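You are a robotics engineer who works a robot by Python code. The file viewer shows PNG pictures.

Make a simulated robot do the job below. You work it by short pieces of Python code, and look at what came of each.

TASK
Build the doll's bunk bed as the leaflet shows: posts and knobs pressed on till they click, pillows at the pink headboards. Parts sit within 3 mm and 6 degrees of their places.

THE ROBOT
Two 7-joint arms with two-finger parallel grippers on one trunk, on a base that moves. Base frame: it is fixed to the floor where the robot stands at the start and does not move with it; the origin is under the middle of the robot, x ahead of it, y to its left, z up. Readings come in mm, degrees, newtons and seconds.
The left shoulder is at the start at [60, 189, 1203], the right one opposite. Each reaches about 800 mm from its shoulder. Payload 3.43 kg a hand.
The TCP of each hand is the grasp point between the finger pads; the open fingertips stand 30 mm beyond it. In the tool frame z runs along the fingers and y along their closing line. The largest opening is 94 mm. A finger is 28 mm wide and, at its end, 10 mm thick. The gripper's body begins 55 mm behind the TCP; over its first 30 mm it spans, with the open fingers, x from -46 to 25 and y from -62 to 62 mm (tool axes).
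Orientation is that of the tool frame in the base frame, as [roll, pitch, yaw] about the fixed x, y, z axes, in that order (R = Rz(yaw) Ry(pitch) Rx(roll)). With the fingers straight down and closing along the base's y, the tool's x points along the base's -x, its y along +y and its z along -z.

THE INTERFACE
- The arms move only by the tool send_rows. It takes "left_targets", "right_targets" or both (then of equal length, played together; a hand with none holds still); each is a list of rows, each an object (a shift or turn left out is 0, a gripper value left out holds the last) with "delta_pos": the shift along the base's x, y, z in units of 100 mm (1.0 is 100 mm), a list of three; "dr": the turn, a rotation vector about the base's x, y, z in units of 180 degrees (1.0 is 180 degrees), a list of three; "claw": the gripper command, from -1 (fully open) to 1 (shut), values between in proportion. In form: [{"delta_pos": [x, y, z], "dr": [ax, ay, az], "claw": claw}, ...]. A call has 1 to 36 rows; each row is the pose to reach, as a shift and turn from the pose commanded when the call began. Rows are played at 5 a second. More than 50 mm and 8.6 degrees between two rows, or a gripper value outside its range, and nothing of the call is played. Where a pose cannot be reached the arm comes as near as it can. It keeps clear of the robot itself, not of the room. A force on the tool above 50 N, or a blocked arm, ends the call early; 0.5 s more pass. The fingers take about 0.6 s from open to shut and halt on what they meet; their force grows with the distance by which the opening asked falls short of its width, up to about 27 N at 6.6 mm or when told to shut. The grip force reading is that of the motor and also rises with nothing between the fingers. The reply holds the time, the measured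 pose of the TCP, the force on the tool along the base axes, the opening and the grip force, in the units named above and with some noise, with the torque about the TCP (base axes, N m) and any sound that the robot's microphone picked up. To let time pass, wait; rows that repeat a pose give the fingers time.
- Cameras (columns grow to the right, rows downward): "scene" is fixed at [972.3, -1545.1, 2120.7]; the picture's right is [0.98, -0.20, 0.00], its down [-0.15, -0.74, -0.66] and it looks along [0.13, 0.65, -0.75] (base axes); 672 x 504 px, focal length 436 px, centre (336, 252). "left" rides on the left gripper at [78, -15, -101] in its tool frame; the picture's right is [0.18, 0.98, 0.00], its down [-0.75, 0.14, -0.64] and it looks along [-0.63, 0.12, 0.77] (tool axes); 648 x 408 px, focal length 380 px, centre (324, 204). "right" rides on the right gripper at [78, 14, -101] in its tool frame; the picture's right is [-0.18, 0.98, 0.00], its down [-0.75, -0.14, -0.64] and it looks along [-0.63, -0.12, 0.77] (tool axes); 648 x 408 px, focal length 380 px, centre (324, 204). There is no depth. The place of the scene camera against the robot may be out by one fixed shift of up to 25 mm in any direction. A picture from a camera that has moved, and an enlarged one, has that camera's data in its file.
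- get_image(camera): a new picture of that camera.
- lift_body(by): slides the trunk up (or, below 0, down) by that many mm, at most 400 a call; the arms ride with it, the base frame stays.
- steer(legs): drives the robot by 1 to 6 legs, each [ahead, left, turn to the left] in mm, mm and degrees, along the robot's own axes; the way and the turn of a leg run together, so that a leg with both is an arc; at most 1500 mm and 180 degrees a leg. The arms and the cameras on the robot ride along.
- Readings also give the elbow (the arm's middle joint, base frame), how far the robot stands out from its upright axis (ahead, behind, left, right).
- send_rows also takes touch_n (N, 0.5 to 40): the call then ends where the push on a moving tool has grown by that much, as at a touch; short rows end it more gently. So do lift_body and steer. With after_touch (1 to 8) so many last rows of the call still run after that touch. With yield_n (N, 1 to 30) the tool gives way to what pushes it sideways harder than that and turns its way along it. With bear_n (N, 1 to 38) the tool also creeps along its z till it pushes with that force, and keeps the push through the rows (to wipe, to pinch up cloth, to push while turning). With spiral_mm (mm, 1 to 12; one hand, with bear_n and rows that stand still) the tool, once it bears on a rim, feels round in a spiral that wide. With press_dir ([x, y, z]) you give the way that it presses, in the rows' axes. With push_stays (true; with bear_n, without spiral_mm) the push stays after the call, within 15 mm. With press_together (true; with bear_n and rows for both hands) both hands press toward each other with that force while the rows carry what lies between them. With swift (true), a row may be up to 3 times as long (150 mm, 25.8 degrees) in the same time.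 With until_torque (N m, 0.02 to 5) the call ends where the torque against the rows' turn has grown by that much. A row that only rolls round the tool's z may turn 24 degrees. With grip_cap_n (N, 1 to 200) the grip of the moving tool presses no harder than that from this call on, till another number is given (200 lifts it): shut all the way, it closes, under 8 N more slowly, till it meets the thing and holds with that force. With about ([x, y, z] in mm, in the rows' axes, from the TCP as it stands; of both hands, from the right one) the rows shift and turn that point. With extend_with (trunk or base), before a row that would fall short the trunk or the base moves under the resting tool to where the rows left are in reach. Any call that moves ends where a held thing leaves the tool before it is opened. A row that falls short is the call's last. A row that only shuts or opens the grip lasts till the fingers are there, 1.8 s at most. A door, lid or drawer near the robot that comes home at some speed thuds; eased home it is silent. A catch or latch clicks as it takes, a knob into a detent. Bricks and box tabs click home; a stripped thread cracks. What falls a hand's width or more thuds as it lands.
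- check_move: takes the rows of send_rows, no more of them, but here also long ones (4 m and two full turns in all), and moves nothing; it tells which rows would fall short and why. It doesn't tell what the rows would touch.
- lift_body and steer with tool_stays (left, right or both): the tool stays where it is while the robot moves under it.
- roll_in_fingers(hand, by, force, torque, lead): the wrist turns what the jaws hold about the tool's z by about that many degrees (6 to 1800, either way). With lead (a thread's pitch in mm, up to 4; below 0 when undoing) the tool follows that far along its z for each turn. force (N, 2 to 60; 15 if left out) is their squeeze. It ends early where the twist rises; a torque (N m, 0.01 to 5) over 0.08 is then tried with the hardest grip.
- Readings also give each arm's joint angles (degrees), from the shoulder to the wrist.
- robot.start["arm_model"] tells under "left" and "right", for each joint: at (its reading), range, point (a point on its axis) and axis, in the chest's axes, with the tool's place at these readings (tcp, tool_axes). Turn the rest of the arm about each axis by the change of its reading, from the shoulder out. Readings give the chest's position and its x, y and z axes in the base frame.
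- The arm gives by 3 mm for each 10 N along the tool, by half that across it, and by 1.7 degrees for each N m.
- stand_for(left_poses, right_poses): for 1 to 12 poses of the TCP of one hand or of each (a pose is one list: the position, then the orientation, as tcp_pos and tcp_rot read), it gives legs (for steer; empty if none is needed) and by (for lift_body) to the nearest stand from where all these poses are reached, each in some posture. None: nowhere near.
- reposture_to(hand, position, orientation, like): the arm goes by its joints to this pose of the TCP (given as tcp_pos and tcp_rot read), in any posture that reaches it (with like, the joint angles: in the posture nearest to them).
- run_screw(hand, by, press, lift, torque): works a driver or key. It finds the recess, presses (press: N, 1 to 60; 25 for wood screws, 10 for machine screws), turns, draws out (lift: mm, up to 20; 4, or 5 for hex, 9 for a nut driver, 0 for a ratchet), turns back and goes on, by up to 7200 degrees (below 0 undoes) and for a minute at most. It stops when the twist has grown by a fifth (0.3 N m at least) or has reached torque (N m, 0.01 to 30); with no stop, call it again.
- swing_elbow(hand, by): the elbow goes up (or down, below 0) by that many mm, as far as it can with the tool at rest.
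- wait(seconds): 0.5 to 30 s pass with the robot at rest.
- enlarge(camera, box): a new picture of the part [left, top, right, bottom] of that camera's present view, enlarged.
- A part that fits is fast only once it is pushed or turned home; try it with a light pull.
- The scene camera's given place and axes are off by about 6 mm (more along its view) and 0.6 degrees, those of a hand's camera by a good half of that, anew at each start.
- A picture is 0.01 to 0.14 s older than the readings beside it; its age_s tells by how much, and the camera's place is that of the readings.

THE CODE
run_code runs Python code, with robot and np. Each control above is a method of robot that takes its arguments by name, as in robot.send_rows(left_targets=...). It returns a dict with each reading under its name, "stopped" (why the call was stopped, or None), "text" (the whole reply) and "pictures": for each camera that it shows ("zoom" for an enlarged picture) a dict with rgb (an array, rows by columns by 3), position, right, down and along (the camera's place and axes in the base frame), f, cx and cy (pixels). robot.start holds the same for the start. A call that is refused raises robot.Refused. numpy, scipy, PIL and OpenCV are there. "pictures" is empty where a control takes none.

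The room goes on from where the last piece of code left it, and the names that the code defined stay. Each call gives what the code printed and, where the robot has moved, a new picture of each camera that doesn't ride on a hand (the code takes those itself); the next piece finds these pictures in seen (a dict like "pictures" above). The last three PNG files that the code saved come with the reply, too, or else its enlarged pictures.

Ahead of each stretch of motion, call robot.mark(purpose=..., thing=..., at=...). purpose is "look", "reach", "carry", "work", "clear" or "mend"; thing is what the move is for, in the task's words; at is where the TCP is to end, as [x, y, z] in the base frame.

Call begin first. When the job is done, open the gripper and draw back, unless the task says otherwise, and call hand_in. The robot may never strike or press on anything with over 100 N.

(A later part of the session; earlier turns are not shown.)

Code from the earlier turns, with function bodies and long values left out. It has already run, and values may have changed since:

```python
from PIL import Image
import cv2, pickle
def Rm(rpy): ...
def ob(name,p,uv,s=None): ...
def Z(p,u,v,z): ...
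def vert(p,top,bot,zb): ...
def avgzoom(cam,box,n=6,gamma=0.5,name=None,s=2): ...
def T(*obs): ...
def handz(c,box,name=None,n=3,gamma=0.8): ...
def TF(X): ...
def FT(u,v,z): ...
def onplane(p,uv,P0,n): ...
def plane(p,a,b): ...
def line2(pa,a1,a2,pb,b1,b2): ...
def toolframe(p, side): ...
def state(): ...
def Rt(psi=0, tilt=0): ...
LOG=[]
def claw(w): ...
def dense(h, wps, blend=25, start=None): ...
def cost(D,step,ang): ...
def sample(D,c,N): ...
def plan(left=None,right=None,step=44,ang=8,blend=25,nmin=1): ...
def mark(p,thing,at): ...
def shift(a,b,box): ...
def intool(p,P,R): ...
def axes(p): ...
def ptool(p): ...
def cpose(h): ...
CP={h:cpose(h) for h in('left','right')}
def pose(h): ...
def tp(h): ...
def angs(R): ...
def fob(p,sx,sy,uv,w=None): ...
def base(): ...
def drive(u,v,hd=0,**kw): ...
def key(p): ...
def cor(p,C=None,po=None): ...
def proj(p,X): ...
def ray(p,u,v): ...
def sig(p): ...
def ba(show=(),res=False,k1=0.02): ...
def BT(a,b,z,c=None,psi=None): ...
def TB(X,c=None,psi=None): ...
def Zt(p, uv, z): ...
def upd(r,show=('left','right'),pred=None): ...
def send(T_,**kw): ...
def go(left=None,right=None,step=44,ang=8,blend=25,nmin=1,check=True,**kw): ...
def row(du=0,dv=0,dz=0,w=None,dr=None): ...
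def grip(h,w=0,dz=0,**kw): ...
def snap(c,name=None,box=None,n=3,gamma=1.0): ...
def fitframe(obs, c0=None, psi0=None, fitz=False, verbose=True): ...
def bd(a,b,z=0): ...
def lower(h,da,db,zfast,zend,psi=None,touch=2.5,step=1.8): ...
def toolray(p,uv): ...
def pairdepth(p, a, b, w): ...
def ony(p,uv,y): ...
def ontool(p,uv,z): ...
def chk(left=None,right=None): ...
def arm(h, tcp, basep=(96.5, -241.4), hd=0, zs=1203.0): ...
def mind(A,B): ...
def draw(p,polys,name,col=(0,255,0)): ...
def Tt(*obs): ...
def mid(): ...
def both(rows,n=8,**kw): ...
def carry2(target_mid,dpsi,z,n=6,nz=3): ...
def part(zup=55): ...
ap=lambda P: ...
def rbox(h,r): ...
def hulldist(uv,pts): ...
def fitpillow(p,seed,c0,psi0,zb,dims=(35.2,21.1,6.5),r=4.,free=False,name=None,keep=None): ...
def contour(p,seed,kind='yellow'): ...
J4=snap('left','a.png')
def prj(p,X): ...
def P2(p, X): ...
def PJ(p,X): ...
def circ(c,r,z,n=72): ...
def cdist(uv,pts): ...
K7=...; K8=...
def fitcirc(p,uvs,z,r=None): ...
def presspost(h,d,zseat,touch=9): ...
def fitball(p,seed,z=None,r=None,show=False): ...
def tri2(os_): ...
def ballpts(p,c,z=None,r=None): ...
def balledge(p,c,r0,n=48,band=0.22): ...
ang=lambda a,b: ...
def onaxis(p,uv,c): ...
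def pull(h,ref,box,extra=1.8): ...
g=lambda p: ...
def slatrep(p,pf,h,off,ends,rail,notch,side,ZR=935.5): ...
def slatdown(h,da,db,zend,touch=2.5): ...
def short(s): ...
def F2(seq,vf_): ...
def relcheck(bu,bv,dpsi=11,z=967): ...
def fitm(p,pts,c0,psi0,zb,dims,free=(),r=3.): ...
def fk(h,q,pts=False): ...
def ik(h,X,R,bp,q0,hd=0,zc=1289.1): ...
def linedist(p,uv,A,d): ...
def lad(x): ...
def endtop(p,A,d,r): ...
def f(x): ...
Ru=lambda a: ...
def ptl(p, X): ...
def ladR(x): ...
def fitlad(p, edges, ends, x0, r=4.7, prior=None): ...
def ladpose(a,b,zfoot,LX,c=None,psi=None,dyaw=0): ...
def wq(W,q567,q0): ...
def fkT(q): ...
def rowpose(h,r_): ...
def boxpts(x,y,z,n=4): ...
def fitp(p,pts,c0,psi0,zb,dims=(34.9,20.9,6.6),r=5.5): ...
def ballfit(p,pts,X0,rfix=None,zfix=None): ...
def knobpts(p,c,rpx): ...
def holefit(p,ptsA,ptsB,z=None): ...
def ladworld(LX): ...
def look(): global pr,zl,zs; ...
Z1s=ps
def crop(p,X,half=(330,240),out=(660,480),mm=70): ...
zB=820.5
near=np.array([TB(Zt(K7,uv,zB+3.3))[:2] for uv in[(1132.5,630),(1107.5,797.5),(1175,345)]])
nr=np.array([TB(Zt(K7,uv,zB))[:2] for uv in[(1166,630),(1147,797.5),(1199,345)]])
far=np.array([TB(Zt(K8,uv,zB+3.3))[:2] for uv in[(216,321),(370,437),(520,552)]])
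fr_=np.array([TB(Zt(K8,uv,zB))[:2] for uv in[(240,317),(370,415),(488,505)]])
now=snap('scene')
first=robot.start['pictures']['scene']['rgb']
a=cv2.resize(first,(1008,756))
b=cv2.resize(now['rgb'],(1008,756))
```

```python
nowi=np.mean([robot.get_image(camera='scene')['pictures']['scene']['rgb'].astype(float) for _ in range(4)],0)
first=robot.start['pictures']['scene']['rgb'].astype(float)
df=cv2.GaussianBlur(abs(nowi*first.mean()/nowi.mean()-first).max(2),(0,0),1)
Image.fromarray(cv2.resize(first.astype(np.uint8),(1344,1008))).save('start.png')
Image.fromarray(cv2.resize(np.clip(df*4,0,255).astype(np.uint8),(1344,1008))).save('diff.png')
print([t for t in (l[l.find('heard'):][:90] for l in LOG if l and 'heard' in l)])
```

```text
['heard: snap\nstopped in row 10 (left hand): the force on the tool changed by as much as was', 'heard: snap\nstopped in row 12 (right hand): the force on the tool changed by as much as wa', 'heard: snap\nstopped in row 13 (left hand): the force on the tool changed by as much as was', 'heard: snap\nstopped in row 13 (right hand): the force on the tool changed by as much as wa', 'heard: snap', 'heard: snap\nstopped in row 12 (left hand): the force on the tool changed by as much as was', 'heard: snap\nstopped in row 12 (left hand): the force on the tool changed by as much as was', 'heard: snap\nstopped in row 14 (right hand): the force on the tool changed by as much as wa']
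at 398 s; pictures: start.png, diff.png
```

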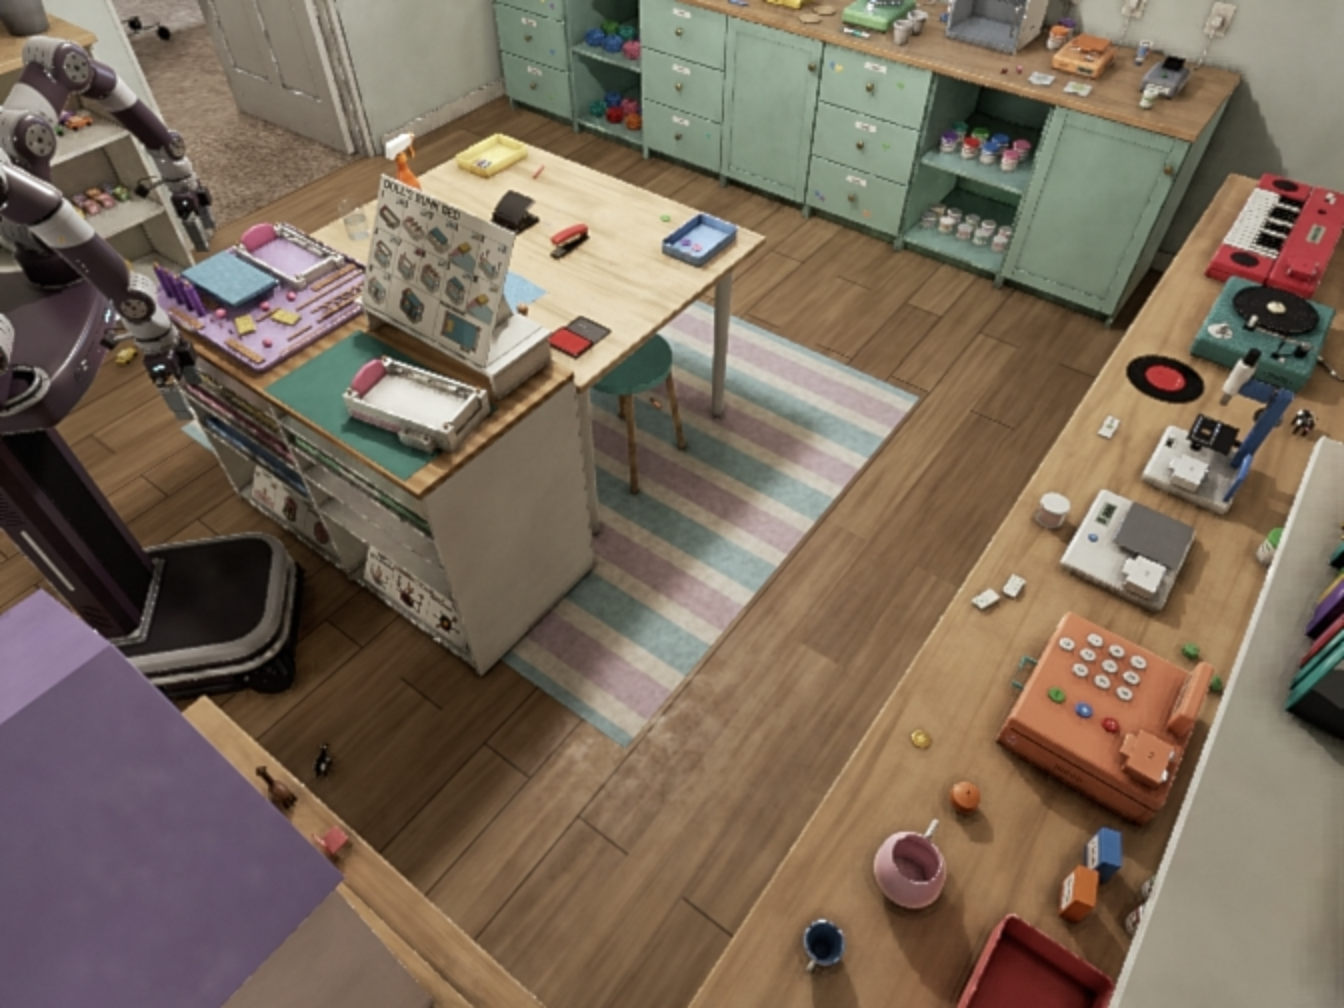

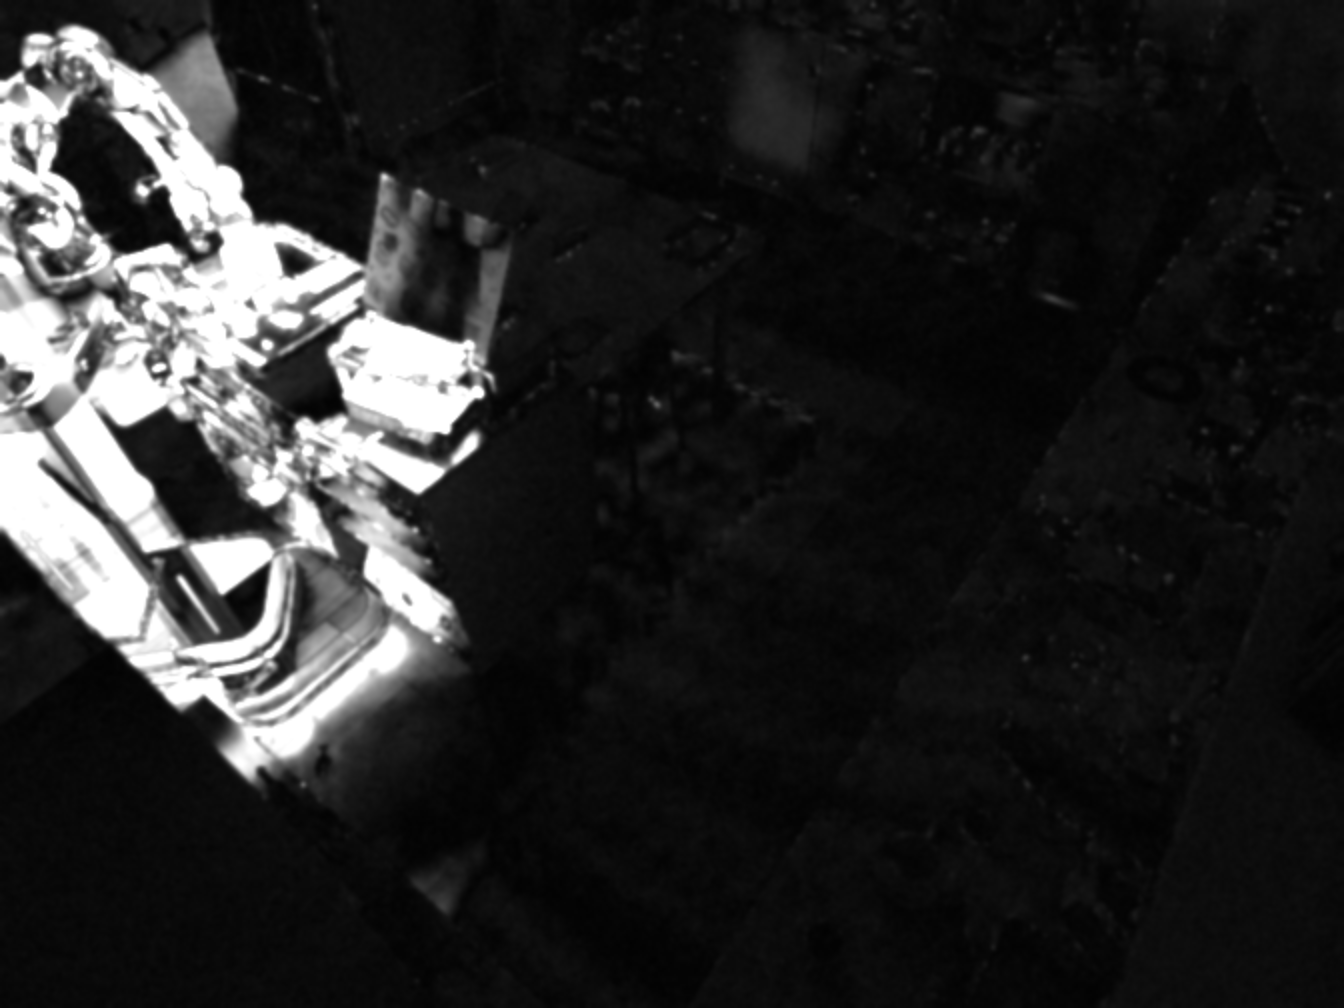

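Request:
hand_in()

```text
Handed in.
```

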